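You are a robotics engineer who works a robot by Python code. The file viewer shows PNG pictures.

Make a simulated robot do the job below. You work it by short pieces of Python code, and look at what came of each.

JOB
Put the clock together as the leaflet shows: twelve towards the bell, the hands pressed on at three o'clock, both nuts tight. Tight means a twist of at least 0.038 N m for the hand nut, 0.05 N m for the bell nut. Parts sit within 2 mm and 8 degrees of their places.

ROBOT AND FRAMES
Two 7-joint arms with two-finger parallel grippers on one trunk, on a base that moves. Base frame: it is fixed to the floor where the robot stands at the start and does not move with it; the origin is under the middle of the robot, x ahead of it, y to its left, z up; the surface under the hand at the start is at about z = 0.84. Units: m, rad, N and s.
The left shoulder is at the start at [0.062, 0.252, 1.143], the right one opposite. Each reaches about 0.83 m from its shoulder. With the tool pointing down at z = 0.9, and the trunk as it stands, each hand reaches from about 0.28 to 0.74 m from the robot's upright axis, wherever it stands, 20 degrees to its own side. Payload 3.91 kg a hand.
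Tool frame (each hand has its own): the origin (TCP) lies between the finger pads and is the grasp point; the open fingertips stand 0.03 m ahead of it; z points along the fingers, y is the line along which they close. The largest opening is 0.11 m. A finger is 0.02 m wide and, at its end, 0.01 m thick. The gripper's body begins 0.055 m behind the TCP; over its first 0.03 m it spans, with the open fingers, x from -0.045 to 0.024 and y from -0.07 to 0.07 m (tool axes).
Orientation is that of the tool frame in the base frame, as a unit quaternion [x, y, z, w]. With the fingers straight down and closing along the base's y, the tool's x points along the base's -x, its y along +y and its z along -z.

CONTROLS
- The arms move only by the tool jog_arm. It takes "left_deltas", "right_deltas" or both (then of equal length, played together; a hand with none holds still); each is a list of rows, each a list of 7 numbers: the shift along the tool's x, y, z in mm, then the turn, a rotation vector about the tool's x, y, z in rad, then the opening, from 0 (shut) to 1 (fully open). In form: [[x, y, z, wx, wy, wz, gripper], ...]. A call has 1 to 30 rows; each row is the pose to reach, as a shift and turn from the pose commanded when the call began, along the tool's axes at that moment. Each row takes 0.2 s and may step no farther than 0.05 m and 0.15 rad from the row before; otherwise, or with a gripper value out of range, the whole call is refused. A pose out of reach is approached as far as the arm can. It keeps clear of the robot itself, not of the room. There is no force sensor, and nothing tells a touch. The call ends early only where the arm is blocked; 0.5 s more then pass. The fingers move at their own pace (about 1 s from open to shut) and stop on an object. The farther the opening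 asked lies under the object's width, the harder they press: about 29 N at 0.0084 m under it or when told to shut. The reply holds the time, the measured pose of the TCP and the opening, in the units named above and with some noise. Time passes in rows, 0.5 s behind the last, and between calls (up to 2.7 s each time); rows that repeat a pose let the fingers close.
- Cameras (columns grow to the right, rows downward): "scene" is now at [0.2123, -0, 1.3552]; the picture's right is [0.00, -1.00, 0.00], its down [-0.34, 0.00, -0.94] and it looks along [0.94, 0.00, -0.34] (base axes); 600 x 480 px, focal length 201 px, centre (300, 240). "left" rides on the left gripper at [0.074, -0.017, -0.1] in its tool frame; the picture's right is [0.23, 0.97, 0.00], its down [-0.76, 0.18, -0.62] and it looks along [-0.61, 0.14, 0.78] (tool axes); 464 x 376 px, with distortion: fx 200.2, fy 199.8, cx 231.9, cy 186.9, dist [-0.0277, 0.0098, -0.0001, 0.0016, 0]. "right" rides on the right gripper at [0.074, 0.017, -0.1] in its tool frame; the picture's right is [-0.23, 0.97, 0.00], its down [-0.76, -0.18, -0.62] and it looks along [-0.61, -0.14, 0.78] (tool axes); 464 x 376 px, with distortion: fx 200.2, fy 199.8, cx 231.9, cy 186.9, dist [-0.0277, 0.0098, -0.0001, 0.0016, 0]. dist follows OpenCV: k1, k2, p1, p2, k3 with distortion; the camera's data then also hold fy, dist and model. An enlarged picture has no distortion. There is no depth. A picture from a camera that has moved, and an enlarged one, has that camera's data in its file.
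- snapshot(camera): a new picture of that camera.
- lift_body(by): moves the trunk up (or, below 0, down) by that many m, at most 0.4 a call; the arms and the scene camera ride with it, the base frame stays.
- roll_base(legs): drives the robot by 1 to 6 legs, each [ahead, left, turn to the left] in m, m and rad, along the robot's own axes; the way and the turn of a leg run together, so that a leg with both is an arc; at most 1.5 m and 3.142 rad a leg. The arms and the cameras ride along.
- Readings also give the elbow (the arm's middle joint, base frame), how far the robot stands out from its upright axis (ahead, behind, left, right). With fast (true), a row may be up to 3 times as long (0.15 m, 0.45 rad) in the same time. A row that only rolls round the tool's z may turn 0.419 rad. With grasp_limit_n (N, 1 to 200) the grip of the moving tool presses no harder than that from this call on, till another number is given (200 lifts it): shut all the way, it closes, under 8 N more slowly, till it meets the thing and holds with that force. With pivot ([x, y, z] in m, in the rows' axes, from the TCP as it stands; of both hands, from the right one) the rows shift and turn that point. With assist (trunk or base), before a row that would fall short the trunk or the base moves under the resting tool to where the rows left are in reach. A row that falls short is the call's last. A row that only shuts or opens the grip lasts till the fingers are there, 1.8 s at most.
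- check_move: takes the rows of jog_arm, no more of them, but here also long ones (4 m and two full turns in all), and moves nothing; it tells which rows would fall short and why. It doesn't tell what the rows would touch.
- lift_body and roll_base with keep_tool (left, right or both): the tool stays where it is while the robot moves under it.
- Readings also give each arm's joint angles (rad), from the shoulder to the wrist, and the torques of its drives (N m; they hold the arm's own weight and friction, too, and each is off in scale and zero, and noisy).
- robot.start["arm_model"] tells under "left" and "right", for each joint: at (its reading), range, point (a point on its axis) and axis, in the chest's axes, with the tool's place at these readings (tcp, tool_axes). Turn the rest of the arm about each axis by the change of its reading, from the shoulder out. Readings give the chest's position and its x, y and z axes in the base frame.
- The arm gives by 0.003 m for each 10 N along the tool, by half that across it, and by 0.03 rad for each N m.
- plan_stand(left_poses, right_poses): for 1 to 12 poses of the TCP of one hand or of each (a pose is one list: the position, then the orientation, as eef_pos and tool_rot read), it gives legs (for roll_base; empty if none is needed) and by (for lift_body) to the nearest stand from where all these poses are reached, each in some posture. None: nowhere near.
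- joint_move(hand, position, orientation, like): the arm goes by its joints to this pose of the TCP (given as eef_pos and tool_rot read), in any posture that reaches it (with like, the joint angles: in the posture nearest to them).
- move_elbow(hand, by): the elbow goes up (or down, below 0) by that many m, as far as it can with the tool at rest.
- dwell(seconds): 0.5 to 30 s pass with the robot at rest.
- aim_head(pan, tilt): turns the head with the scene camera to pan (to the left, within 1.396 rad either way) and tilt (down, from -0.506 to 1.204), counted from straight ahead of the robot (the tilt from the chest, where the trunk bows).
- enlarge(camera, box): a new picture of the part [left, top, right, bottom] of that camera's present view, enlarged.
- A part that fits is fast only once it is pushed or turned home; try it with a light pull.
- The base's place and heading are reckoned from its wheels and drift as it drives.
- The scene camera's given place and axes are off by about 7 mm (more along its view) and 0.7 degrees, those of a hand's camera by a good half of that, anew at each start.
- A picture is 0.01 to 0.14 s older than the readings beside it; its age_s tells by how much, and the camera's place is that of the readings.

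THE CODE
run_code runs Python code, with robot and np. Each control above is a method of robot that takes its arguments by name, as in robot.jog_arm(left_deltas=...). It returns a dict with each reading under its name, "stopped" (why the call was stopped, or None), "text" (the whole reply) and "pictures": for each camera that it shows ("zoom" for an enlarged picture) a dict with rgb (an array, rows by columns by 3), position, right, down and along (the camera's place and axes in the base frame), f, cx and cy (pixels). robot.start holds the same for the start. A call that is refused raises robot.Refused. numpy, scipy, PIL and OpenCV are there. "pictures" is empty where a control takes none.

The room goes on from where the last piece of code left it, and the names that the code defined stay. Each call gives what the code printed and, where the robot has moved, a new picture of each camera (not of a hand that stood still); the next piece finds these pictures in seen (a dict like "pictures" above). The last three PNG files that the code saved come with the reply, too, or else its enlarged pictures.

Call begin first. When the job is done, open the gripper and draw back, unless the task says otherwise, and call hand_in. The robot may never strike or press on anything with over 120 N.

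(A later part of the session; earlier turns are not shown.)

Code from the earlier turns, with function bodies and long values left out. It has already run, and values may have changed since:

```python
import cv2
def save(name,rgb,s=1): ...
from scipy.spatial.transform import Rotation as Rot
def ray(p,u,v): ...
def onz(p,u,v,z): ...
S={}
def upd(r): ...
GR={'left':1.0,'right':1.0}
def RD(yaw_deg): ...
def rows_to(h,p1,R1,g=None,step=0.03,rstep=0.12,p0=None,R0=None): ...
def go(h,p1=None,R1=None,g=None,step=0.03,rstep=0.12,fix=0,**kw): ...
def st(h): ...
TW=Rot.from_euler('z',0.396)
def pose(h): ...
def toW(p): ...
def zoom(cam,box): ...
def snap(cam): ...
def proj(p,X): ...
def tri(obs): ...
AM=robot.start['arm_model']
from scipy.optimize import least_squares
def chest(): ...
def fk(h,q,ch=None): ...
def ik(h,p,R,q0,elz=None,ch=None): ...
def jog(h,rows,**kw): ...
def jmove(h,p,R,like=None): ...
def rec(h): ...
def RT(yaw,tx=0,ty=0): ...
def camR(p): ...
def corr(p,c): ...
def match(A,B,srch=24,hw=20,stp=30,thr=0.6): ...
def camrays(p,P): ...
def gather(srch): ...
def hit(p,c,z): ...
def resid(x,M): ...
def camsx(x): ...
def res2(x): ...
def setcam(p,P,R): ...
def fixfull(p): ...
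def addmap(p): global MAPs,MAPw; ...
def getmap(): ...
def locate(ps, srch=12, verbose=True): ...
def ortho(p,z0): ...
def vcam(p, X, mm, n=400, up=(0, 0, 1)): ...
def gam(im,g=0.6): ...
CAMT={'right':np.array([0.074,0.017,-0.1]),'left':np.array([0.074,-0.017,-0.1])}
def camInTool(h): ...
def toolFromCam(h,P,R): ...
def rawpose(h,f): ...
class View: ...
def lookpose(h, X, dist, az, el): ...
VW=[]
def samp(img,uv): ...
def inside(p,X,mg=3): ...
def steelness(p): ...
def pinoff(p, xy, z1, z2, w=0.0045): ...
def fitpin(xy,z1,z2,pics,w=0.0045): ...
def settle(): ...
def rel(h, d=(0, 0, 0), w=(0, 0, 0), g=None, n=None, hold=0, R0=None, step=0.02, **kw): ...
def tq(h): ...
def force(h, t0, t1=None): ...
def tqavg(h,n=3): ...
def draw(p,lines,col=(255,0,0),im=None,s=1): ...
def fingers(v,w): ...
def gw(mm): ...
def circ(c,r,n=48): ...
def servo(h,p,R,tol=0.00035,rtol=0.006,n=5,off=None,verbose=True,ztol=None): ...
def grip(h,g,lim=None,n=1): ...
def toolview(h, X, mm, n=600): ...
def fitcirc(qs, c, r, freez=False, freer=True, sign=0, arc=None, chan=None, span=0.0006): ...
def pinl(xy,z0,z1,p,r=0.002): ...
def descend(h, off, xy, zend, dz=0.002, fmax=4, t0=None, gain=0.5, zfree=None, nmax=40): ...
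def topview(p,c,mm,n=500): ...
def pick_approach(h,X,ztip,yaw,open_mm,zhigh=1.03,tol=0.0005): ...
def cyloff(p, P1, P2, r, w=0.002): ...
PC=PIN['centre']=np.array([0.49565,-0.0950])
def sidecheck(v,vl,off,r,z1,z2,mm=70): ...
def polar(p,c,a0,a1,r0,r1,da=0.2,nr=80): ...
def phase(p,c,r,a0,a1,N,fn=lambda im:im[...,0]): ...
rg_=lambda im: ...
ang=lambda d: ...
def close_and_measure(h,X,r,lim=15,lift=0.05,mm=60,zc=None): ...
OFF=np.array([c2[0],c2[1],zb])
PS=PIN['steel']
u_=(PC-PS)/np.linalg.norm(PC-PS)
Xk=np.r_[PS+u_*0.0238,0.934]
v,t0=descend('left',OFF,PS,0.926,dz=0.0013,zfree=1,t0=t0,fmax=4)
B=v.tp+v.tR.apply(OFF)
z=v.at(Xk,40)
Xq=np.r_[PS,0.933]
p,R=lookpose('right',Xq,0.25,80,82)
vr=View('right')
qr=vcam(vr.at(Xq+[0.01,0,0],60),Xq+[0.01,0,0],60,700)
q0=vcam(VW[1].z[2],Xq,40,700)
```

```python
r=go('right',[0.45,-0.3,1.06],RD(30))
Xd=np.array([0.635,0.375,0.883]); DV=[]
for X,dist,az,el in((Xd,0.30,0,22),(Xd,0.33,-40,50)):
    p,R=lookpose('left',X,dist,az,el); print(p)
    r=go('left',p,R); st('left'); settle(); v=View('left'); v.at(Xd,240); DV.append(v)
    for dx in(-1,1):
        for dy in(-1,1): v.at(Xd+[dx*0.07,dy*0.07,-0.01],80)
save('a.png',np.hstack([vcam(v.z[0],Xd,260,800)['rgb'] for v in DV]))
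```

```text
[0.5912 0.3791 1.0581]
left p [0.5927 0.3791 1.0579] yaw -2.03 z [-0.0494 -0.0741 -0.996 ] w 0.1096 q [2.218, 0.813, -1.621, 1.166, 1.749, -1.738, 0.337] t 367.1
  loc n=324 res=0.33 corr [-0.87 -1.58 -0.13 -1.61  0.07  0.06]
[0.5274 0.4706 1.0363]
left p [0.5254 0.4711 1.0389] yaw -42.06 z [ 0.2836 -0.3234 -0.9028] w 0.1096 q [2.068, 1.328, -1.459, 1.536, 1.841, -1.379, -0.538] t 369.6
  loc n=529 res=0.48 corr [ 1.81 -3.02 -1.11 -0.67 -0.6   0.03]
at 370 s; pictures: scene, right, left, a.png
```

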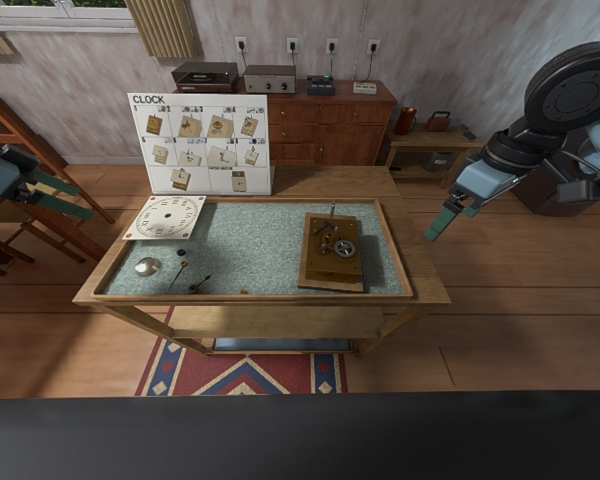

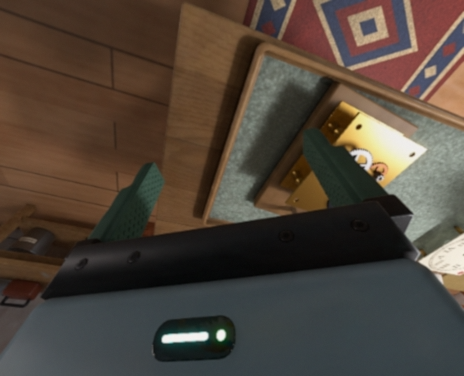

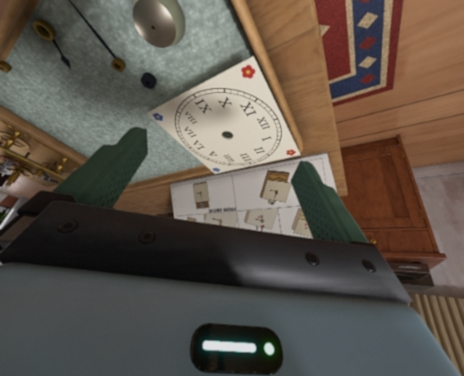

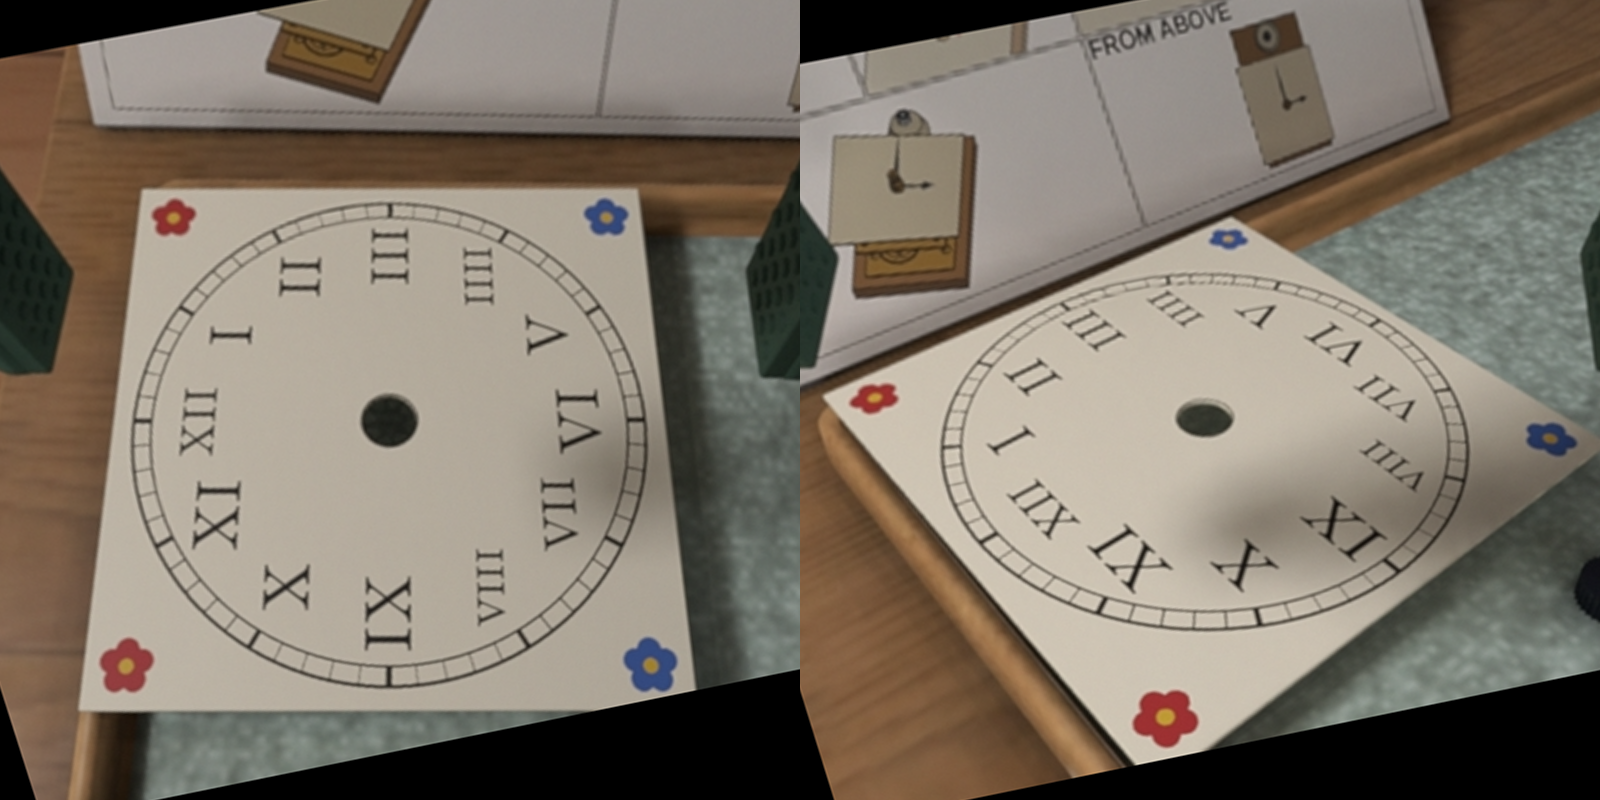

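```python
qa,qb=[vcam(v.z[0],Xd,260,800) for v in DV]
DF={}
for k,a_,b_ in(('c',(389,420),(404,417)),('fl',(173,217),(74,398)),('fr',(606,217),(428,239)),('nl',(126,665),(365,717)),('nr',(651,665),(750,438)),('cfl',(142,188),(23,400)),('cfr',(638,188),(433,217))):
    DF[k],e=tri([(qa,*a_),(qb,*b_)]); print(k,DF[k],e)
zd=DF['c'][2]; print(onz(qa,80,710,zd))
print('table left edge',onz(DV[1].full,318,20,0.84),onz(DV[1].full,340,160,0.84),'rim outer',onz(qa,70,790,0.868),onz(qb,20,430,0.868))
p,R=lookpose('left',[0.6,0.37,0.865],0.3,10,76); print(p,R.apply([0,0,1]),p+R.apply(CAMT['left']))
r=go('left',[0.45,0.36,1.03],RD(0)); r=go('left',p,R); st('left'); settle(); v=View('left'); DV.append(v)
X=[0.6,0.38,0.865]; q=vcam(v.at(X,220),X,220,1000); z=v.at([0.587,0.31,0.865],60); q2=vcam(z,[0.587,0.31,0.865],60,500)
save('a.png',gam(q['rgb'][250:750])); save('b.png',gam(q2['rgb']))
```

```text
c [0.6285 0.3786 0.882 ] [0.1003 0.1003]
fl [0.7052 0.4558 0.8816] [0.0887 0.0887]
fr [0.7058 0.3021 0.8817] [0.066 0.066]
nl [0.5515 0.4548 0.8816] [0.099 0.099]
nr [0.5522 0.3012 0.8818] [0.0037 0.0037]
cfl [0.7185 0.4686 0.8792] [0.5694 0.5694]
cfr [0.7176 0.2896 0.8819] [0.366 0.366]
[0.539  0.4665 0.882 ]
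table left edge [0.5548 0.5297 0.84  ] [0.8121 0.5213 0.84  ] rim outer [0.5176 0.4711 0.868 ] [0.7178 0.4722 0.868 ]
[0.4344 0.345  0.9325] [ 0.7794  0.0678 -0.6228] [0.3127 0.3155 0.9373]
left p [0.4365 0.3445 0.9321] yaw 7.79 z [ 0.7768  0.0588 -0.6269] w 0.1096 q [1.689, 1.466, -1.688, 2.487, 0.276, -1.094, 1.524] t 374.1
  loc n=354 res=0.77 corr [ 2.17 -2.07  1.75 -2.3   2.   -0.32]
at 375 s; pictures: scene, left, a.png, b.png
```

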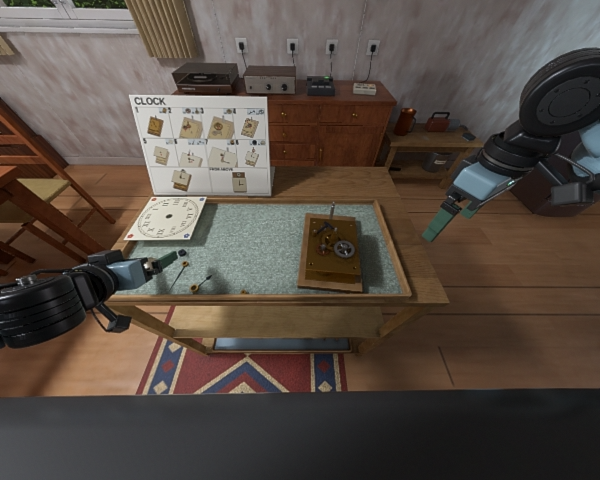

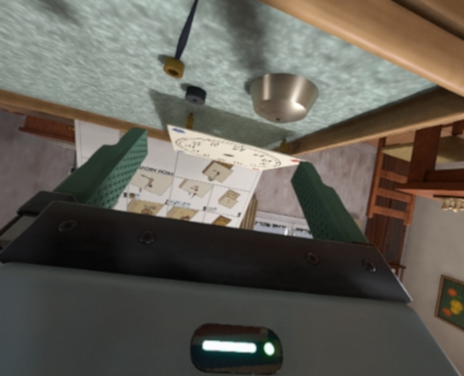

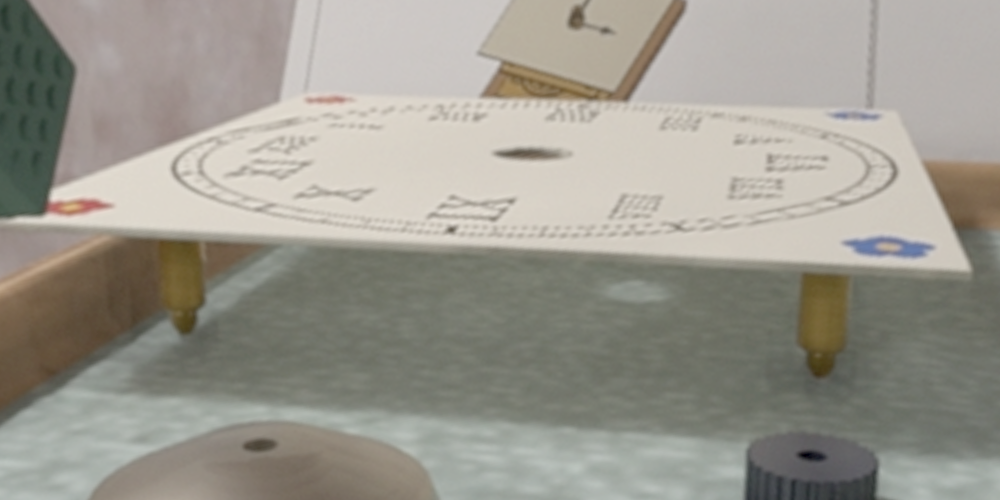

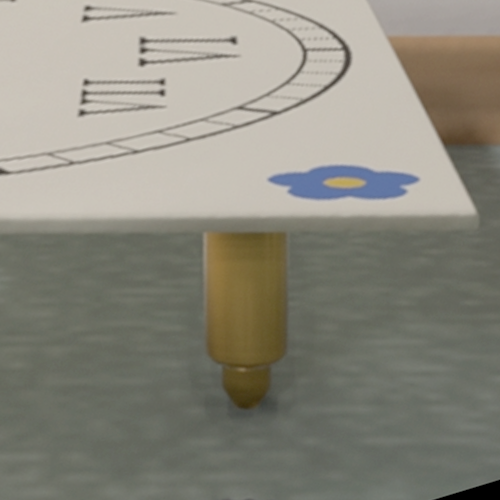

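```python
def RH(head,tilt,roll=0):
    # tool z along heading (deg), tilted down by tilt; tool y up
    h=np.radians(head);t=np.radians(tilt); z=np.array([np.cos(h)*np.cos(t),np.sin(h)*np.cos(t),-np.sin(t)]); x=np.array([-np.sin(h),np.cos(h),0]); y=np.cross(z,x)
    return Rot.from_matrix(np.c_[x,y,z])*Rot.from_euler('z',roll,degrees=True)
r=go('left',[0.45,0.33,1.03],RD(10)); r=go('left',[0.5,0.2,1.0],RD(60),g=gw(20)); st('left')
q0=np.array(S['left_joint angles'])
for P,R in(([0.6,0.25,1.0],RH(90,60)),([0.628,0.29,0.881],RH(90,30)),([0.628,0.29,0.92],RH(90,10)),([0.6,0.2,1.03],RH(90,0)),([0.5,0.1,1.03],RH(45,0)),([0.407,-0.084,1.03],RH(-7,0)),([0.407,-0.084,0.946],RH(-7,0))):
    for elz in(1.0,1.1,1.2):
        q,e,mg,el=ik('left',np.array(P),R,q0,elz); print(P,elz,q.round(2),'e %.4f mg %.2f'%(e,mg),el)
        if elz==1.1: qn=q
    q0=qn
```

```text
left p [0.5007 0.1993 0.9986] yaw 59.99 z [-0.0025  0.0058 -1.    ] w 0.0593 q [2.089, 0.735, -1.567, 1.803, 1.637, -1.616, 2.119] t 378.7
[0.6, 0.25, 1.0] 1.0 [ 1.98  0.44 -1.49  1.28  1.15 -2.01  0.75] e 0.0018 mg 0.00 [0.3746 0.3656 1.1465]
[0.6, 0.25, 1.0] 1.1 [ 1.99  0.44 -1.5   1.28  1.16 -2.01  0.75] e 0.0006 mg 0.00 [0.3746 0.3654 1.1479]
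[0.6, 0.25, 1.0] 1.2 [ 2.19  0.42 -1.83  1.28  1.42 -1.82  0.81] e 0.0000 mg 0.18 [0.3728 0.3608 1.2   ]
[0.628, 0.29, 0.881] 1.0 [ 1.66  0.19 -1.45  0.84  0.42 -2.01  0.54] e 0.0012 mg 0.00 [0.3737 0.2857 1.0425]
[0.628, 0.29, 0.881] 1.1 [ 1.89  0.15 -2.04  0.85  1.03 -1.85  0.74] e 0.0000 mg 0.16 [0.3892 0.2766 1.1   ]
[0.628, 0.29, 0.881] 1.2 [ 2.06  0.01 -2.57  0.86  1.55 -1.62  0.81] e 0.0009 mg 0.00 [0.3938 0.2393 1.1437]
[0.628, 0.29, 0.92] 1.0 [ 1.85  0.04 -2.14  0.69  0.84 -2.01  0.64] e 0.0021 mg 0.00 [0.3869 0.2391 1.0846]
[0.628, 0.29, 0.92] 1.1 [ 1.91  0.01 -2.33  0.72  1.05 -1.96  0.7 ] e 0.0000 mg 0.05 [0.3894 0.2322 1.1   ]
[0.628, 0.29, 0.92] 1.2 [ 1.98 -0.06 -2.57  0.74  1.3  -1.87  0.75] e 0.0016 mg 0.00 [0.3904 0.2175 1.1168]
[0.6, 0.2, 1.03] 1.0 [ 2.23 -0.17 -2.57  0.97  1.39 -2.01  0.75] e 0.0304 mg 0.00 [0.3832 0.1814 1.1992]
[0.6, 0.2, 1.03] 1.1 [ 2.24 -0.16 -2.57  0.98  1.39 -2.01  0.75] e 0.0292 mg 0.00 [0.383  0.1822 1.202 ]
[0.6, 0.2, 1.03] 1.2 [ 2.25 -0.16 -2.57  1.    1.4  -2.01  0.76] e 0.0281 mg 0.00 [0.3827 0.1829 1.2045]
[0.5, 0.1, 1.03] 1.0 [ 2.48 -0.26 -2.41  1.83  1.19 -2.01  1.16] e 0.0026 mg 0.00 [0.3528 0.1484 1.2756]
[0.5, 0.1, 1.03] 1.1 [ 2.48 -0.26 -2.41  1.83  1.2  -2.01  1.16] e 0.0017 mg 0.00 [0.3525 0.1485 1.2765]
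[0.5, 0.1, 1.03] 1.2 [ 2.48 -0.26 -2.41  1.83  1.2  -2.01  1.16] e 0.0007 mg 0.00 [0.3522 0.1487 1.2773]
[0.407, -0.084, 1.03] 1.0 [ 2.36 -0.33 -2.15  2.09  0.45 -2.01  0.87] e 0.0048 mg 0.00 [0.3529 0.1195 1.2431]
[0.407, -0.084, 1.03] 1.1 [ 2.38 -0.35 -2.16  2.09  0.47 -2.01  0.89] e 0.0027 mg 0.00 [0.35   0.1158 1.2471]
[0.407, -0.084, 1.03] 1.2 [ 2.39 -0.36 -2.16  2.09  0.49 -2.01  0.91] e 0.0009 mg 0.00 [0.3475 0.1128 1.2503]
[0.407, -0.084, 0.946] 1.0 [ 2.16 -0.4  -2.34  1.95  0.33 -2.01  0.94] e 0.0098 mg 0.00 [0.3576 0.1024 1.1756]
[0.407, -0.084, 0.946] 1.1 [ 2.16 -0.4  -2.34  1.96  0.34 -2.01  0.95] e 0.0095 mg 0.00 [0.3575 0.1023 1.1772]
[0.407, -0.084, 0.946] 1.2 [ 2.17 -0.4  -2.34  1.96  0.34 -2.01  0.95] e 0.0093 mg 0.00 [0.3573 0.1023 1.1788]
at 379 s; pictures: scene, left
```

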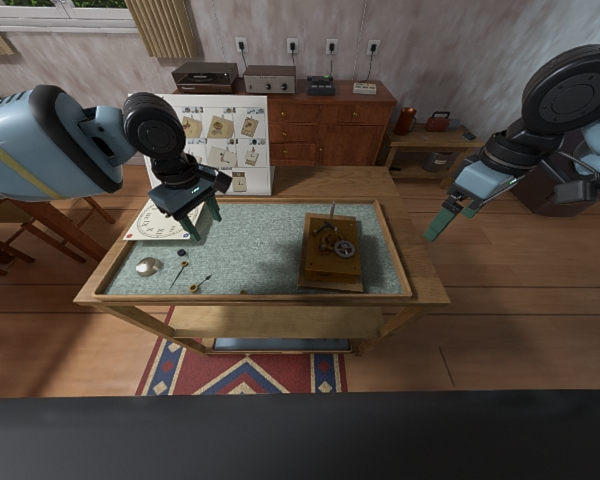

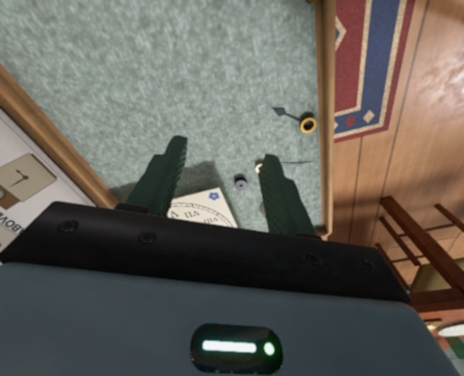

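```python
def bestik(h,P,R,ch=None,n=10,q0=None):
    rg=np.array(AM[h]['range']); ch=ch or chest(); out=[]
    seeds=[np.array([2.0,0.5,-1.5,1.6,1.5,-1.4,1.0]),np.array([1.6,1.2,-1.4,2.0,0.3,-1.0,1.0]),np.array([1.0,0.5,-0.5,1.8,0.5,-1.0,1.0]),np.array([1.4,0.5,-1.2,1.8,-1.5,-1.0,1.0])]
    for s0 in seeds:
        def f(q):
            pp,RR,pts,_=fk(h,q,ch); mg=np.minimum(q-rg[:,0],rg[:,1]-q)
            return np.r_[(pp-P)*30,(RR*R.inv()).as_rotvec()*10,0.3*np.maximum(0,0.6-mg),0.002*(q-s0)]
        so=least_squares(f,s0,bounds=(rg[:,0],rg[:,1]),max_nfev=60); pp,RR,pts,_=fk(h,so.x,ch)
        if np.linalg.norm(pp-P)<0.003: out.append((np.min(np.minimum(so.x-rg[:,0],rg[:,1]-so.x)),so.x,pts[3],pts[5]))
    return max(out,key=lambda o:o[0]) if out else None
def show(nm,h,P,R,ch=None):
    b=bestik(h,np.array(P),R,ch); print(nm,None if b is None else ('mg %.2f'%b[0],b[1].round(2),b[2].round(2),b[3].round(2)))
Rx=lambda d:Rot.from_euler('x',d,degrees=True); Ry=lambda d:Rot.from_euler('y',d,degrees=True); Rz=lambda d:Rot.from_euler('z',d,degrees=True)
for sk in(30,45):
    show('VI pick %d'%sk,'left',[0.628,0.29,0.881],Rx(-30)*RH(90-sk,0)); show(' lifted','left',[0.628,0.29,0.93],RH(90-sk,0))
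    show(' place','left',[0.407,-0.084,0.946],RH(-7-sk,0)); show(' above','left',[0.407,-0.084,1.03],RH(-7-sk,0))
show('IX pick','left',[0.539,0.18,0.881],RH(0,30)); show('IX lifted','left',[0.539,0.18,0.93],RH(0,0)); show('IX mid','left',[0.5,0.15,1.02],RH(-50,0))
show('IX above','left',[0.506,-0.007,1.03],RH(-97,0)); show('IX place','left',[0.506,-0.007,0.946],RH(-97,0))
```

```text
VI pick 30 ('mg 0.43', array([ 0.99,  0.06, -0.39,  1.44, -0.83, -1.57, -0.12]), array([0.26, 0.26, 0.88]), array([0.53, 0.15, 0.96]))
 lifted ('mg 0.46', array([ 0.99,  0.06, -0.49,  1.35, -1.25, -1.53, -0.24]), array([0.26, 0.26, 0.88]), array([0.53, 0.13, 0.93]))
 place ('mg 0.38', array([ 1.62,  0.26, -1.97,  2.14, -0.63, -1.37,  0.19]), array([0.36, 0.31, 1.02]), array([0.26, 0.03, 0.95]))
 above ('mg 0.23', array([ 1.72,  0.28, -1.8 ,  2.29, -0.41, -1.41,  0.04]), array([0.37, 0.31, 1.05]), array([0.26, 0.03, 1.03]))
VI pick 45 ('mg 0.60', array([ 0.9 ,  0.23, -0.5 ,  1.62, -0.68, -1.41, -0.05]), array([0.23, 0.32, 0.87]), array([0.49, 0.17, 0.95]))
 lifted ('mg 0.60', array([ 0.94,  0.26, -0.62,  1.56, -1.03, -1.41, -0.26]), array([0.24, 0.32, 0.88]), array([0.49, 0.16, 0.93]))
 place ('mg 0.38', array([ 1.  ,  0.43, -1.29,  2.14, -0.5 , -0.6 , -0.46]), array([0.24, 0.36, 0.89]), array([0.29, 0.07, 0.95]))
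 above ('mg 0.23', array([ 1.28,  0.43, -1.35,  2.29, -0.28, -0.83, -0.45]), array([0.3 , 0.36, 0.95]), array([0.29, 0.07, 1.03]))
IX pick ('mg 0.40', array([ 1.83,  0.75, -1.97,  2.11,  0.07, -1.3 ,  0.27]), array([0.32, 0.46, 1.1 ]), array([0.37, 0.18, 0.98]))
IX lifted ('mg 0.42', array([ 1.45,  0.79, -1.69,  2.1 , -0.65, -1.41,  0.23]), array([0.28, 0.47, 1.01]), array([0.35, 0.18, 0.93]))
IX mid ('mg 0.32', array([ 1.05,  1.07, -0.9 ,  2.19,  0.14, -0.11, -0.61]), array([0.18, 0.53, 1.01]), array([0.38, 0.3 , 1.02]))
IX above ('mg 0.92', array([ 1.54,  0.59, -1.26,  1.6 , -0.43,  0.75,  0.06]), array([0.33, 0.41, 1.03]), array([0.53, 0.18, 1.03]))
IX place ('mg 0.94', array([ 1.63,  0.56, -1.63,  1.46,  0.  ,  0.78, -0.41]), array([0.34, 0.4 , 1.04]), array([0.53, 0.18, 0.95]))
at 379 s; pictures: none, as the robot has not moved
```

```python
X=[0.6,0.38,0.865]; q=vcam(DV[2].z[0],X,220,1000)
def onplane(p,u,v,ax,val):
    o,d=ray(p,u,v); return o+d*(val-o[ax])/d[ax]
print(onplane(q,50,265+250,1,0.468),onplane(q,100,238+250,1,0.468),onplane(q,950,161+250,0,0.729),onz(q,950,229+250,0.848))
print('feet',onz(q,185,334+250,0.848),onz(q,821,377+250,0.848))
zz=DV[2].z[1]; q2=vcam(zz,[0.587,0.31,0.865],60,500)
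for nm,(u,v_) in dict(tip=(247,408),shoulder=(247,362),top=(247,216),under=(247,231)).items(): print(nm,onplane(q2,u,v_,0,0.579 if nm in('tip','shoulder') else 0.5396))
r=go('left',[0.6,0.35,1.0],RD(-20),g=gw(80)); r=go('left',[0.6286,0.487,0.95],RD(-90)); st('left')
v=View('left'); print(v.tp)
```

```text
[0.5639 0.468  0.866 ] [0.5853 0.468  0.8667] [0.729  0.2731 0.8658] [0.7173 0.2728 0.848 ]
feet [0.5782 0.4455 0.848 ] [0.579  0.3104 0.848 ]
tip [0.579  0.3106 0.8478]
shoulder [0.579  0.3106 0.8535]
top [0.5396 0.3117 0.8813]
under [0.5396 0.3117 0.8798]
left p [0.6275 0.4868 0.9513] yaw -89.99 z [-0.0017  0.0011 -1.    ] w 0.0794 q [1.981, 0.77, -1.534, 0.784, 1.545, -1.564, -1.555] t 385.6
  loc n=44 res=0.49 corr [ 1.13 -2.93  0.11  0.45 -0.82  2.38]
[0.6285 0.4832 0.9511]
at 386 s; pictures: scene, left, 1085_zoom.png
```

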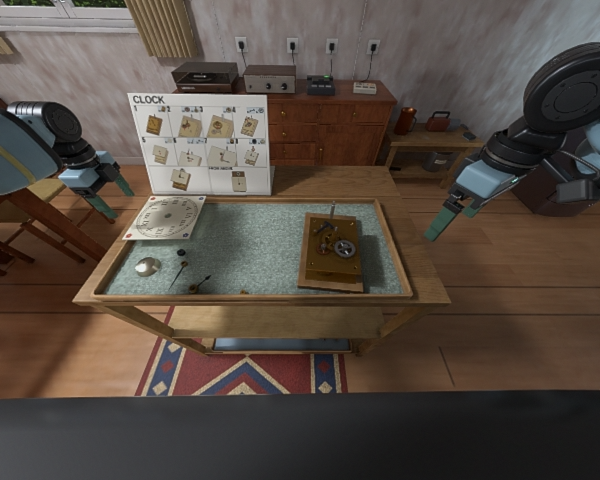

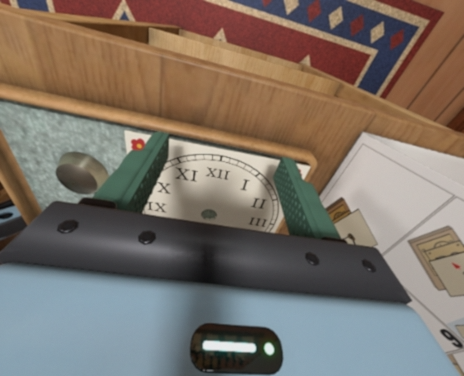

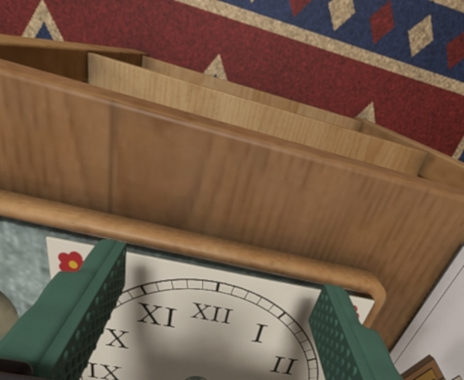

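```python
rel('left',[0,0.003,-0.03],step=0.01); t0=tqavg('left'); rel('left',[0,0,0.9045-0.9211],step=0.005,hold=1); v=View('left'); print(v.tp,force('left',t0))
t0=tqavg('left')
for i in range(3):
    rel('left',[0,-0.013,0],step=0.003); print(pose('left')[0],force('left',t0).round(1))
v=View('left'); print(v.tp)
z=zoom('scene',[110,175,270,303]); save('a.png',z['rgb'],1.5)
```

```text
loc n=8 res=0.33 corr [-0.56 -4.35  0.38  0.68 -0.94  1.47]
[0.6288 0.4865 0.9047] [-0.209  -0.1317  0.1518]
[0.6287 0.4791 0.9036] [0.3 1.4 0.1]
[0.6284 0.4647 0.9064] [ 0.   1.2 -0.2]
[0.6281 0.4506 0.9056] [ 0.1  1.1 -0.5]
  loc n=20 res=0.54 corr [ 0.17 -3.19  0.93  0.64 -1.07  1.26]
[0.6278 0.4476 0.9049]
at 394 s; pictures: scene, left, a.png
```

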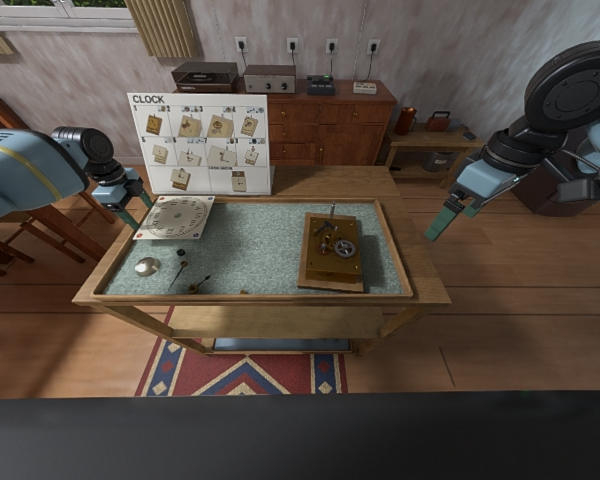

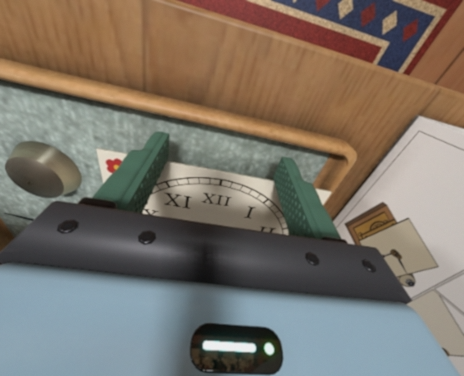

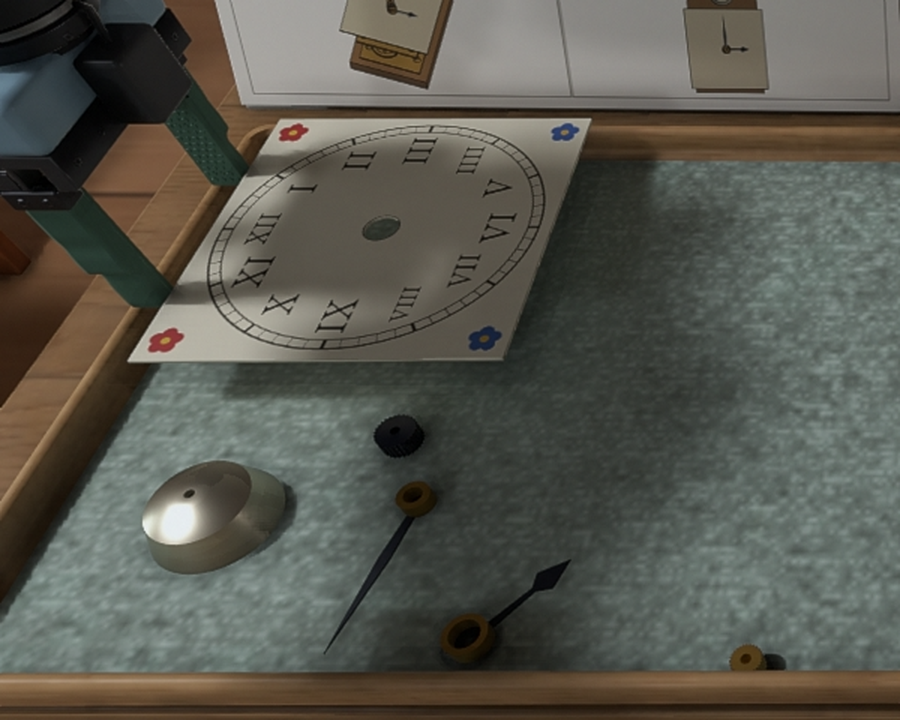

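```python
for i in range(3):
    rel('left',[-0.005,-0.0625,0],step=0.005); print(pose('left')[0],force('left',t0).round(1))
rel('left',[0,0.012,0],step=0.006); rel('left',[0,0,0.09])
r=go('left',[0.58,0.2,1.03],RD(-20),g=gw(60))
Xd=np.array([0.615,0.161,0.8815])
p,R=lookpose('left',Xd,0.30,0,22); r=go('left',p,R); settle(); v=View('left'); qa=vcam(v.at(Xd,240),Xd,260,800)
save('a.png',qa['rgb'])
```

```text
[0.6225 0.3878 0.9041] [-0.2  1.  -1.4]
[0.6183 0.3263 0.905 ] [ 0.1  1.8 -2.1]
[0.6141 0.2647 0.9047] [-0.2  2.  -2.4]
  loc n=528 res=0.33 corr [-1.53  0.06 -0.03  1.25  0.17  0.32]
at 410 s; pictures: scene, left, a.png
```

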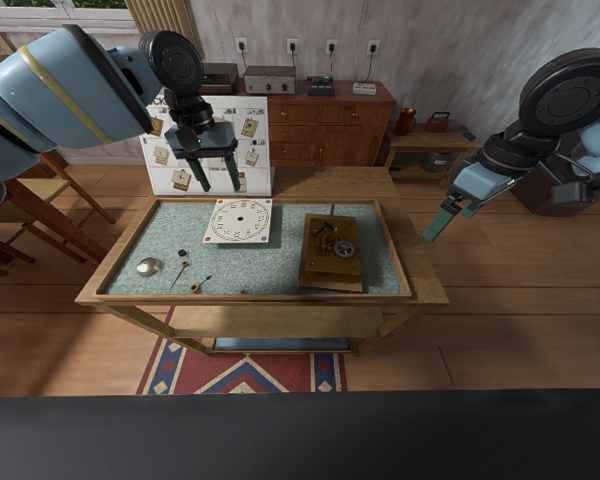

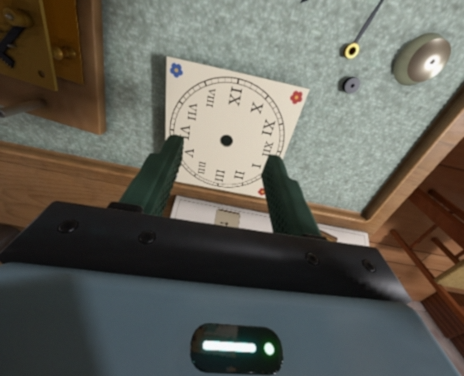

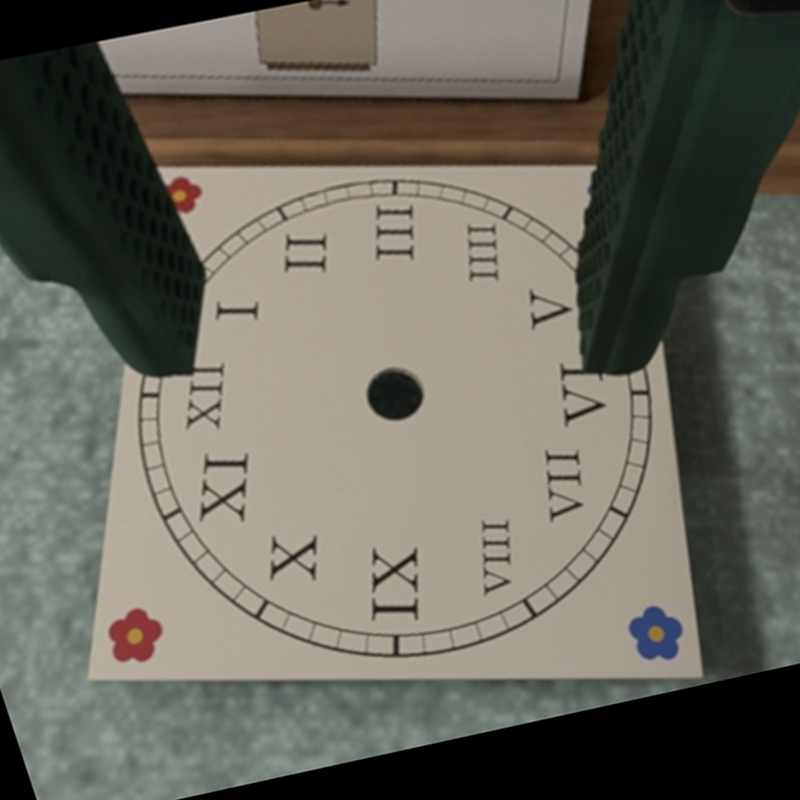

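```python
FL=np.array([DF[k] for k in('fl','fr','nl','nr')]); D0c=FL.mean(0); D0c[2]=0.8815
a0=(ang(FL[0]+FL[2]-FL[1]-FL[3])+ang(FL[0]+FL[1]-FL[2]-FL[3])+90)/2; print(D0c,DF['c'],a0)
DRES=0.00025; DN=760
DU,DVv=np.meshgrid((np.arange(DN)-(DN-1)/2)*DRES,(np.arange(DN)-(DN-1)/2)*DRES,indexing='ij')
def dialimg(p,c,R):
    X=c+R.apply(np.stack([DU.ravel(),DVv.ravel(),0*DU.ravel()],1)); uv=proj(p,X).reshape(DN,DN,2).astype(np.float32)
    im=cv2.remap(p['rgb'].astype(np.float32),uv[...,0]-.5,uv[...,1]-.5,cv2.INTER_CUBIC,borderValue=0); g=np.log(np.maximum(im[...,1],0)+20)
    return cv2.GaussianBlur(g,(0,0),2)-cv2.GaussianBlur(g,(0,0),10),im
DT,DTim=dialimg(DV[0].z[0],D0c,Rz(a0))
dpts=[(0.061*np.cos(a),0.061*np.sin(a)) for a in np.radians(np.arange(0,360,30))]+[(0.077*np.cos(a),0.077*np.sin(a)) for a in np.radians([30,60,120,150,210,240,300,330])]+[(0,0)]+[(a*0.0765,b*0.0765) for a in(-1,1) for b in(-1,1)]
def trackdial(pics,c,R,srch=24,verbose=True):
    c=np.array(c,float)
    for it in range(3):
        obs=[]
        for p in pics:
            g,_=dialimg(p,c,R); s_=srch if it==0 else 10; g=np.pad(g,100)
            for (u,v) in dpts:
                hw=36 if max(abs(u),abs(v))>0.065 else 52
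                i,j=int(round(u/DRES+(DN-1)/2)),int(round(v/DRES+(DN-1)/2))
                cc=cv2.matchTemplate(g[100+i-hw-s_:100+i+hw+s_+1,100+j-hw-s_:100+j+hw+s_+1],DT[i-hw:i+hw+1,j-hw:j+hw+1],cv2.TM_CCOEFF_NORMED)
                k,l=np.unravel_index(cc.argmax(),cc.shape)
                if cc[k,l]<0.72 or min(k,l)==0 or max(k,l)==2*s_: continue
                dk=0.5*(cc[k-1,l]-cc[k+1,l])/(cc[k-1,l]-2*cc[k,l]+cc[k+1,l]); dl=0.5*(cc[k,l-1]-cc[k,l+1])/(cc[k,l-1]-2*cc[k,l]+cc[k,l+1])
                m=np.array([DU[i,j],DVv[i,j],0]); X=c+R.apply(m+np.array([k+dk-s_,l+dl-s_,0])*DRES); d=X-p['position']; obs.append((m,p['position'],d/np.linalg.norm(d)))
        if len(obs)<5: print('dial lost',len(obs)); return c,R
        Mm=np.array([o[0] for o in obs]);O=np.array([o[1] for o in obs]);Dd=np.array([o[2] for o in obs])
        f=lambda x:np.cross(c+x[:3]+(Rot.from_rotvec(x[3:])*R).apply(Mm)-O,Dd).ravel()*1000
        so=least_squares(f,np.zeros(6),loss='cauchy',f_scale=0.3 if it==0 else 0.1,x_scale=[1e-3]*3+[1e-2]*3); c=c+so.x[:3];R=Rot.from_rotvec(so.x[3:])*R
    if verbose: print('dial n=%d res=%.3f c'%(len(obs),np.median(abs(so.fun))),c,'XII %.2f'%ang(R.apply([1,0,0])),'normal',R.apply([0,0,1]))
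    return c,R
Dc,DR=trackdial([v.z[0]],onz(qa,395,394,0.8815),Rz(a0))
trackdial([DV[1].z[0]],D0c,Rz(a0))
def chk(h,wps,p0=None,R0=None):
    if p0 is None: p0,R0=pose(h)
    rows=[list(map(float,np.r_[R0.inv().apply(np.array(p)-p0)*1000,(R0.inv()*R).as_rotvec(),GR[h]])) for p,R in wps]
    r=robot.check_move(**{h+'_deltas':rows}); print(r['text'][:700])
r=go('left',[0.54,0.17,1.03],RD(0),g=gw(26))
chk('left',[([0.51,0.165,0.97],RH(0,60)),([0.51,0.165,0.93],RH(0,32)),([0.527,0.162,0.881],RH(0,30)),([0.53,0.162,0.92],RH(0,10)),([0.53,0.162,1.0],RH(0,0)),([0.5,0.15,1.03],RH(-50,0)),([0.506,-0.007,1.03],RH(-97,0)),([0.506,-0.007,0.946],RH(-97,0))])
```

```text
[0.6287 0.3785 0.8815] [0.6285 0.3786 0.882 ] 90.29147224825591
dial n=21 res=0.006 c [0.6173 0.1627 0.8814] XII 90.09 normal [0.0001 0.0009 1.    ]
dial n=25 res=0.007 c [0.6288 0.3784 0.8815] XII 90.30 normal [ 0.0001 -0.0003  1.    ]
left hand would fall short: row 7 (row 7: joint 5, 7 at its end (1 is at the shoulder); short by 0.004 m and 0.122 rad; another posture of the arm reaches the last pose; with assist the robot looks for a place from which the rows are in reach)
at 411 s; pictures: scene, left
```

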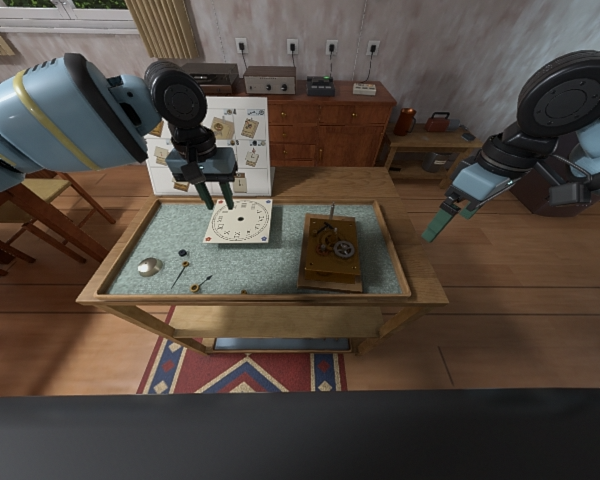

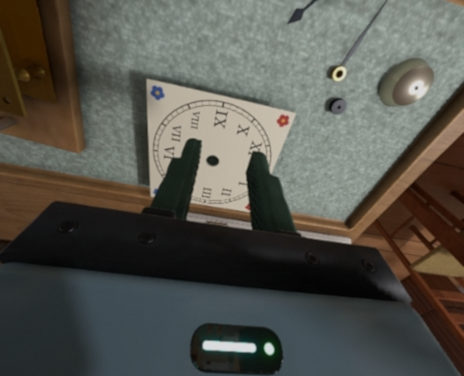

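```python
path=[([0.527,0.162,0.881],RH(0,30)),([0.53,0.162,0.92],RH(0,10)),([0.53,0.162,1.02],RH(0,0)),([0.52,0.14,1.03],RH(-25,0)),([0.52,0.12,1.03],RH(-50,0)),([0.51,0.06,1.03],RH(-75,0)),([0.506,-0.007,1.03],RH(-97,0)),([0.506,-0.007,0.99],RH(-97,0)),([0.506,-0.007,0.946],RH(-97,0))]
for dz in (0.12,0.17,0.21):
    q=np.array([1.83,0.75,-1.97,2.11,0.07,-1.3,0.27]); print(dz)
    for P,R in path:
        q,e,mg,el=ik('left',np.array(P),R,q,P[2]+dz); print('  ',q.round(2),'e %.4f mg %.2f'%(e,mg),el.round(2))
```

```text
0.12
   [ 1.36  0.75 -1.45  2.13 -0.04 -1.37 -0.08] e 0.0000 mg 0.38 [0.27 0.46 1.  ]
   [ 1.57  0.74 -1.79  2.14 -0.4  -1.47  0.22] e 0.0000 mg 0.37 [0.3  0.45 1.04]
   [ 1.99  0.7  -2.06  2.27 -0.32 -1.63  0.37] e 0.0000 mg 0.24 [0.33 0.45 1.14]
   [ 2.04  0.91 -2.08  2.3  -0.54 -1.06  0.43] e 0.0000 mg 0.21 [0.29 0.5  1.15]
   [ 2.04  1.   -2.04  2.14 -1.09 -0.48  0.92] e 0.0000 mg 0.37 [0.26 0.52 1.15]
   [ 2.03  0.84 -2.    1.91 -2.22 -0.44  2.06] e 0.0000 mg 0.57 [0.3  0.48 1.15]
   [ 2.02  0.57 -1.98  1.59 -2.68 -0.77  2.54] e 0.0000 mg 0.19 [0.36 0.41 1.15]
   [ 1.88  0.56 -1.89  1.53 -2.8  -0.77  2.56] e 0.0000 mg 0.06 [0.35 0.41 1.11]
   [ 1.77  0.54 -1.86  1.45 -2.86 -0.81  2.53] e 0.0001 mg 0.00 [0.35 0.4  1.08]
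0.17
   [ 1.61  0.75 -1.74  2.13  0.02 -1.38  0.12] e 0.0000 mg 0.38 [0.3  0.46 1.05]
   [ 1.81  0.67 -2.07  2.14 -0.32 -1.54  0.42] e 0.0000 mg 0.37 [0.33 0.44 1.09]
   [ 2.19  0.6  -2.28  2.27 -0.23 -1.69  0.56] e 0.0000 mg 0.24 [0.35 0.42 1.19]
   [ 2.26  0.8  -2.35  2.3  -0.56 -1.16  0.62] e 0.0000 mg 0.21 [0.31 0.47 1.2 ]
   [ 2.29  0.89 -2.36  2.14 -1.13 -0.66  1.08] e 0.0000 mg 0.20 [0.28 0.5  1.2 ]
   [ 2.25  0.74 -2.3   1.91 -1.93 -0.62  1.87] e 0.0000 mg 0.27 [0.32 0.46 1.2 ]
   [ 2.21  0.47 -2.28  1.59 -2.34 -0.89  2.32] e 0.0000 mg 0.29 [0.37 0.38 1.2 ]
   [ 2.07  0.48 -2.2   1.53 -2.44 -0.87  2.32] e 0.0000 mg 0.36 [0.37 0.38 1.16]
   [ 1.92  0.48 -2.12  1.45 -2.56 -0.87  2.34] e 0.0000 mg 0.30 [0.37 0.38 1.12]
0.21
   [ 1.8   0.71 -1.96  2.13  0.06 -1.37  0.28] e 0.0000 mg 0.38 [0.32 0.45 1.09]
   [ 1.98  0.58 -2.27  2.14 -0.24 -1.59  0.58] e 0.0000 mg 0.29 [0.35 0.41 1.13]
   [ 2.32  0.48 -2.44  2.27 -0.13 -1.72  0.74] e 0.0000 mg 0.12 [0.36 0.39 1.23]
   [ 2.41  0.67 -2.54  2.3  -0.55 -1.25  0.78] e 0.0000 mg 0.03 [0.32 0.44 1.24]
   [ 2.43  0.77 -2.57  2.14 -1.13 -0.81  1.18] e 0.0000 mg 0.00 [0.3  0.47 1.24]
   [ 2.39  0.61 -2.52  1.91 -1.76 -0.79  1.79] e 0.0000 mg 0.05 [0.33 0.43 1.24]
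   [ 2.34  0.33 -2.52  1.59 -2.08 -1.05  2.18] e 0.0000 mg 0.04 [0.37 0.34 1.24]
   [ 2.21  0.35 -2.46  1.53 -2.16 -1.02  2.16] e 0.0000 mg 0.11 [0.38 0.35 1.2 ]
   [ 2.07  0.37 -2.39  1.45 -2.26 -1.    2.16] e 0.0000 mg 0.18 [0.38 0.35 1.16]
at 411 s; pictures: none, as the robot has not moved
```

```python
r=go('left',[0.51,0.165,1.03],RH(0,60)); st('left')
r=go('left',[0.50,0.165,0.95],RH(0,32),g=gw(26)); st('left'); print(TW.apply(S['left_elbow']))
p,R=lookpose('right',[0.5,0.16,0.91],0.42,90,66); print(p,p+R.apply(CAMT['right']))
r=go('right',p+[0,-0.1,0.03],R); r=go('right',p,R); st('right'); settle()
vr=View('right'); vl=View('left'); print(vl.tp,pose('left')[0])
def tbox(tp,tR,xs,ys,zs):
    C=lambda i,j,k:tp+tR.apply([xs[i],ys[j],zs[k]])
    L=[[C(0,0,k),C(1,0,k),C(1,1,k),C(0,1,k),C(0,0,k)] for k in(0,1)]+[[C(i,j,0),C(i,j,1)] for i in(0,1) for j in(0,1)]
    return [np.array(l) for l in L]
X=vl.tp+vl.tR.apply([0,0,-0.08]); q=vcam(vr.at(X,300),X,300,900)
save('a.png',draw(q,tbox(vl.tp,vl.tR,(-.045,.024),(-.06,.06),(-.055,-.085))+tbox(vl.tp,vl.tR,(-.01,.01),(-.013,.013),(0.03,-0.0)),im=gam(q['rgb'])))
```

```text
left p [0.511  0.1655 1.0299] yaw -89.78 z [ 0.493   0.0048 -0.87  ] w 0.0258 q [2.215, 0.754, -1.662, 2.105, 1.211, -1.431, -0.18] t 414.0
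left p [0.4996 0.1648 0.9502] yaw -90.36 z [ 0.8492 -0.0051 -0.5281] w 0.0258 q [1.943, 0.77, -1.895, 2.325, 0.257, -1.466, 0.211] t 415.4
[0.3182 0.4643 1.1311]
[ 0.5063 -0.0996  1.053 ] [ 0.5037 -0.2221  1.0791]
right p [ 0.5065 -0.098   1.0523] yaw 93.88 z [-0.1054  0.6549 -0.7483] w 0.1098 q [1.792, 0.695, -1.154, 1.689, 1.939, -1.339, -0.703] t 419.5
  loc n=422 res=0.51 corr [ 0.17  2.68 -0.52 -0.34 -1.62 -0.34]
  loc n=221 res=0.47 corr [ 1.51 -0.34  1.77 -1.27  0.4  -0.93]
[0.5002 0.1633 0.9519] [0.4998 0.1648 0.9506]
at 420 s; pictures: scene, right, left, a.png
```

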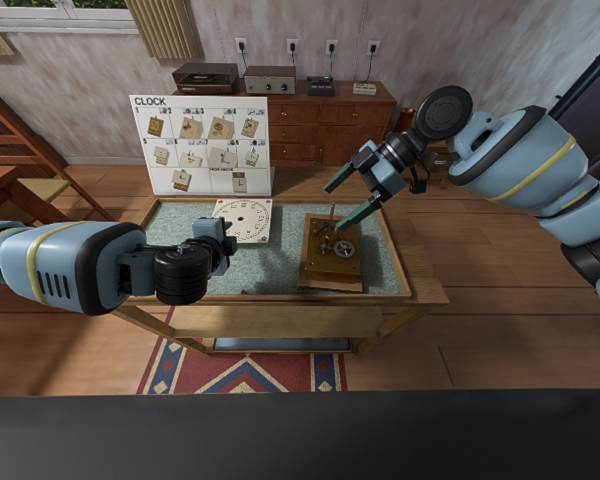

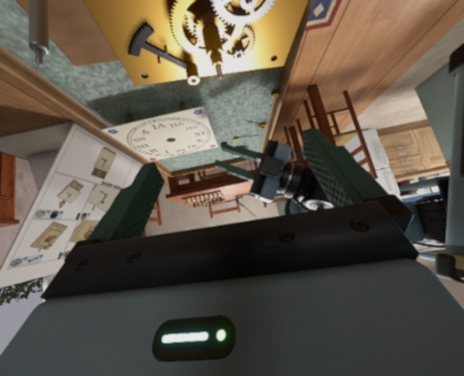

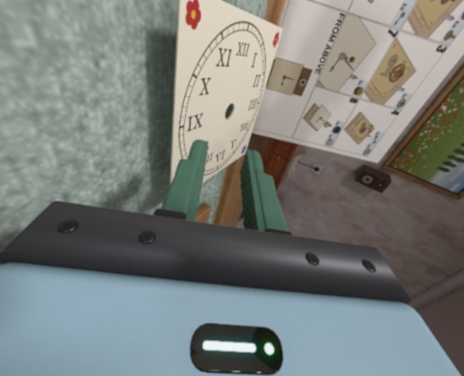

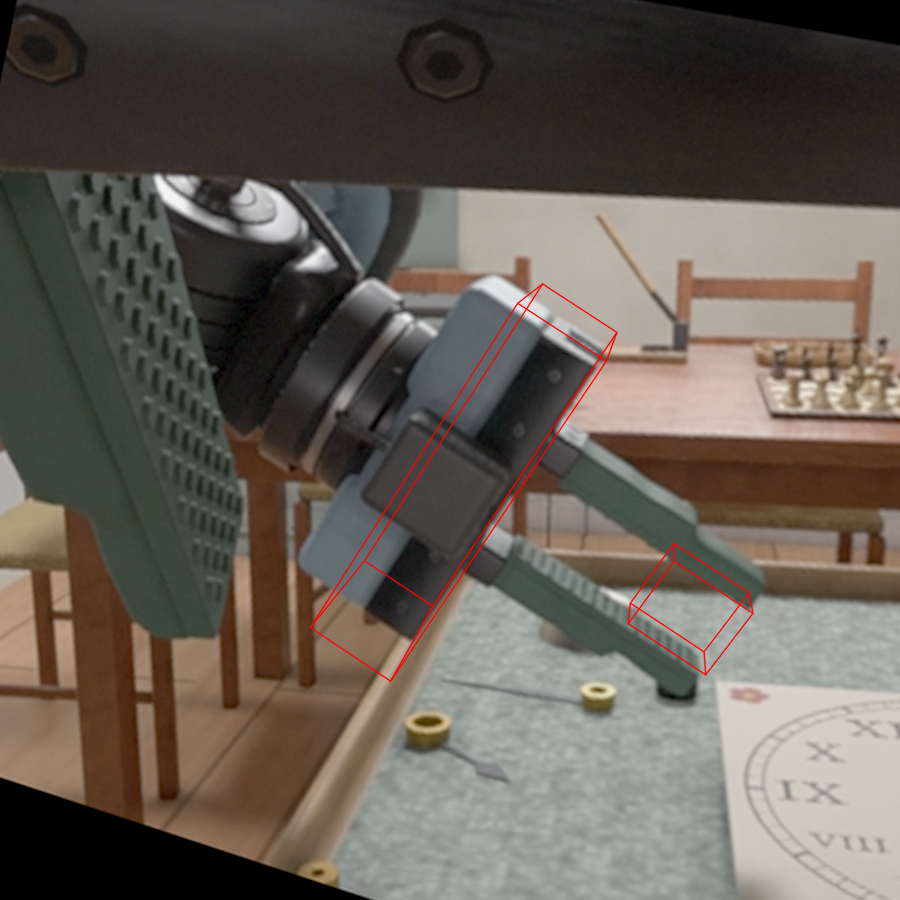

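```python
E0=Dc+DR.apply([0,0.089,-0.0017]); print(E0)
R1=RH(0.1,22); T1=E0-R1.apply([0,-0.010,-0.003]); print(T1)
Tpre=T1+R1.apply([0,0,-0.045])
r=go('left',Tpre+[0,0,0.012],R1,step=0.012); st('left')
v=servo('left',Tpre+[0,0,0.002],R1,tol=0.001,ztol=0.001,n=3,rtol=0.008); print(pose('left')[0])
vr=View('right'); X=E0+[-0.05,0,0.005]; q=vcam(vr.at(X,220),X,220,800)
w=S['left_gripper_width']; yo=-0.001
X2=E0+[-0.005,0,0]; q2=vcam(v.at(X2,80),X2,80,800)
save('a.png',np.hstack([draw(q,tbox(v.tp,v.tR,(-.01,.01),(-w/2+yo,w/2+yo),(0.03,-0.0))+[np.array([E0-[0,.089,0],E0+[0,.089,0]])],im=gam(q['rgb'])),draw(q2,[np.array([E0-[0,.03,0],E0+[0,.03,0]])],im=gam(q2['rgb']))]))
```

```text
[0.5283 0.1625 0.8797]
[0.5349 0.1625 0.8879]
left p [0.4947 0.1631 0.9158] yaw -89.65 z [ 0.928   0.0047 -0.3727] w 0.0258 q [1.824, 0.723, -2.009, 2.285, -0.093, -1.55, 0.332] t 421.0
servo left tcp [0.4926 0.1629 0.9065] 
 [[ -1.09   0.99 -12.01   2.13   1.29  -1.83]
 [  0.51  -0.45   0.21   1.96   0.56  -2.61]]
[0.4923 0.1638 0.9042]
  loc n=281 res=0.72 corr [ 0.61  2.59 -0.45 -0.62 -0.54  0.25]
at 422 s; pictures: scene, left, a.png
```

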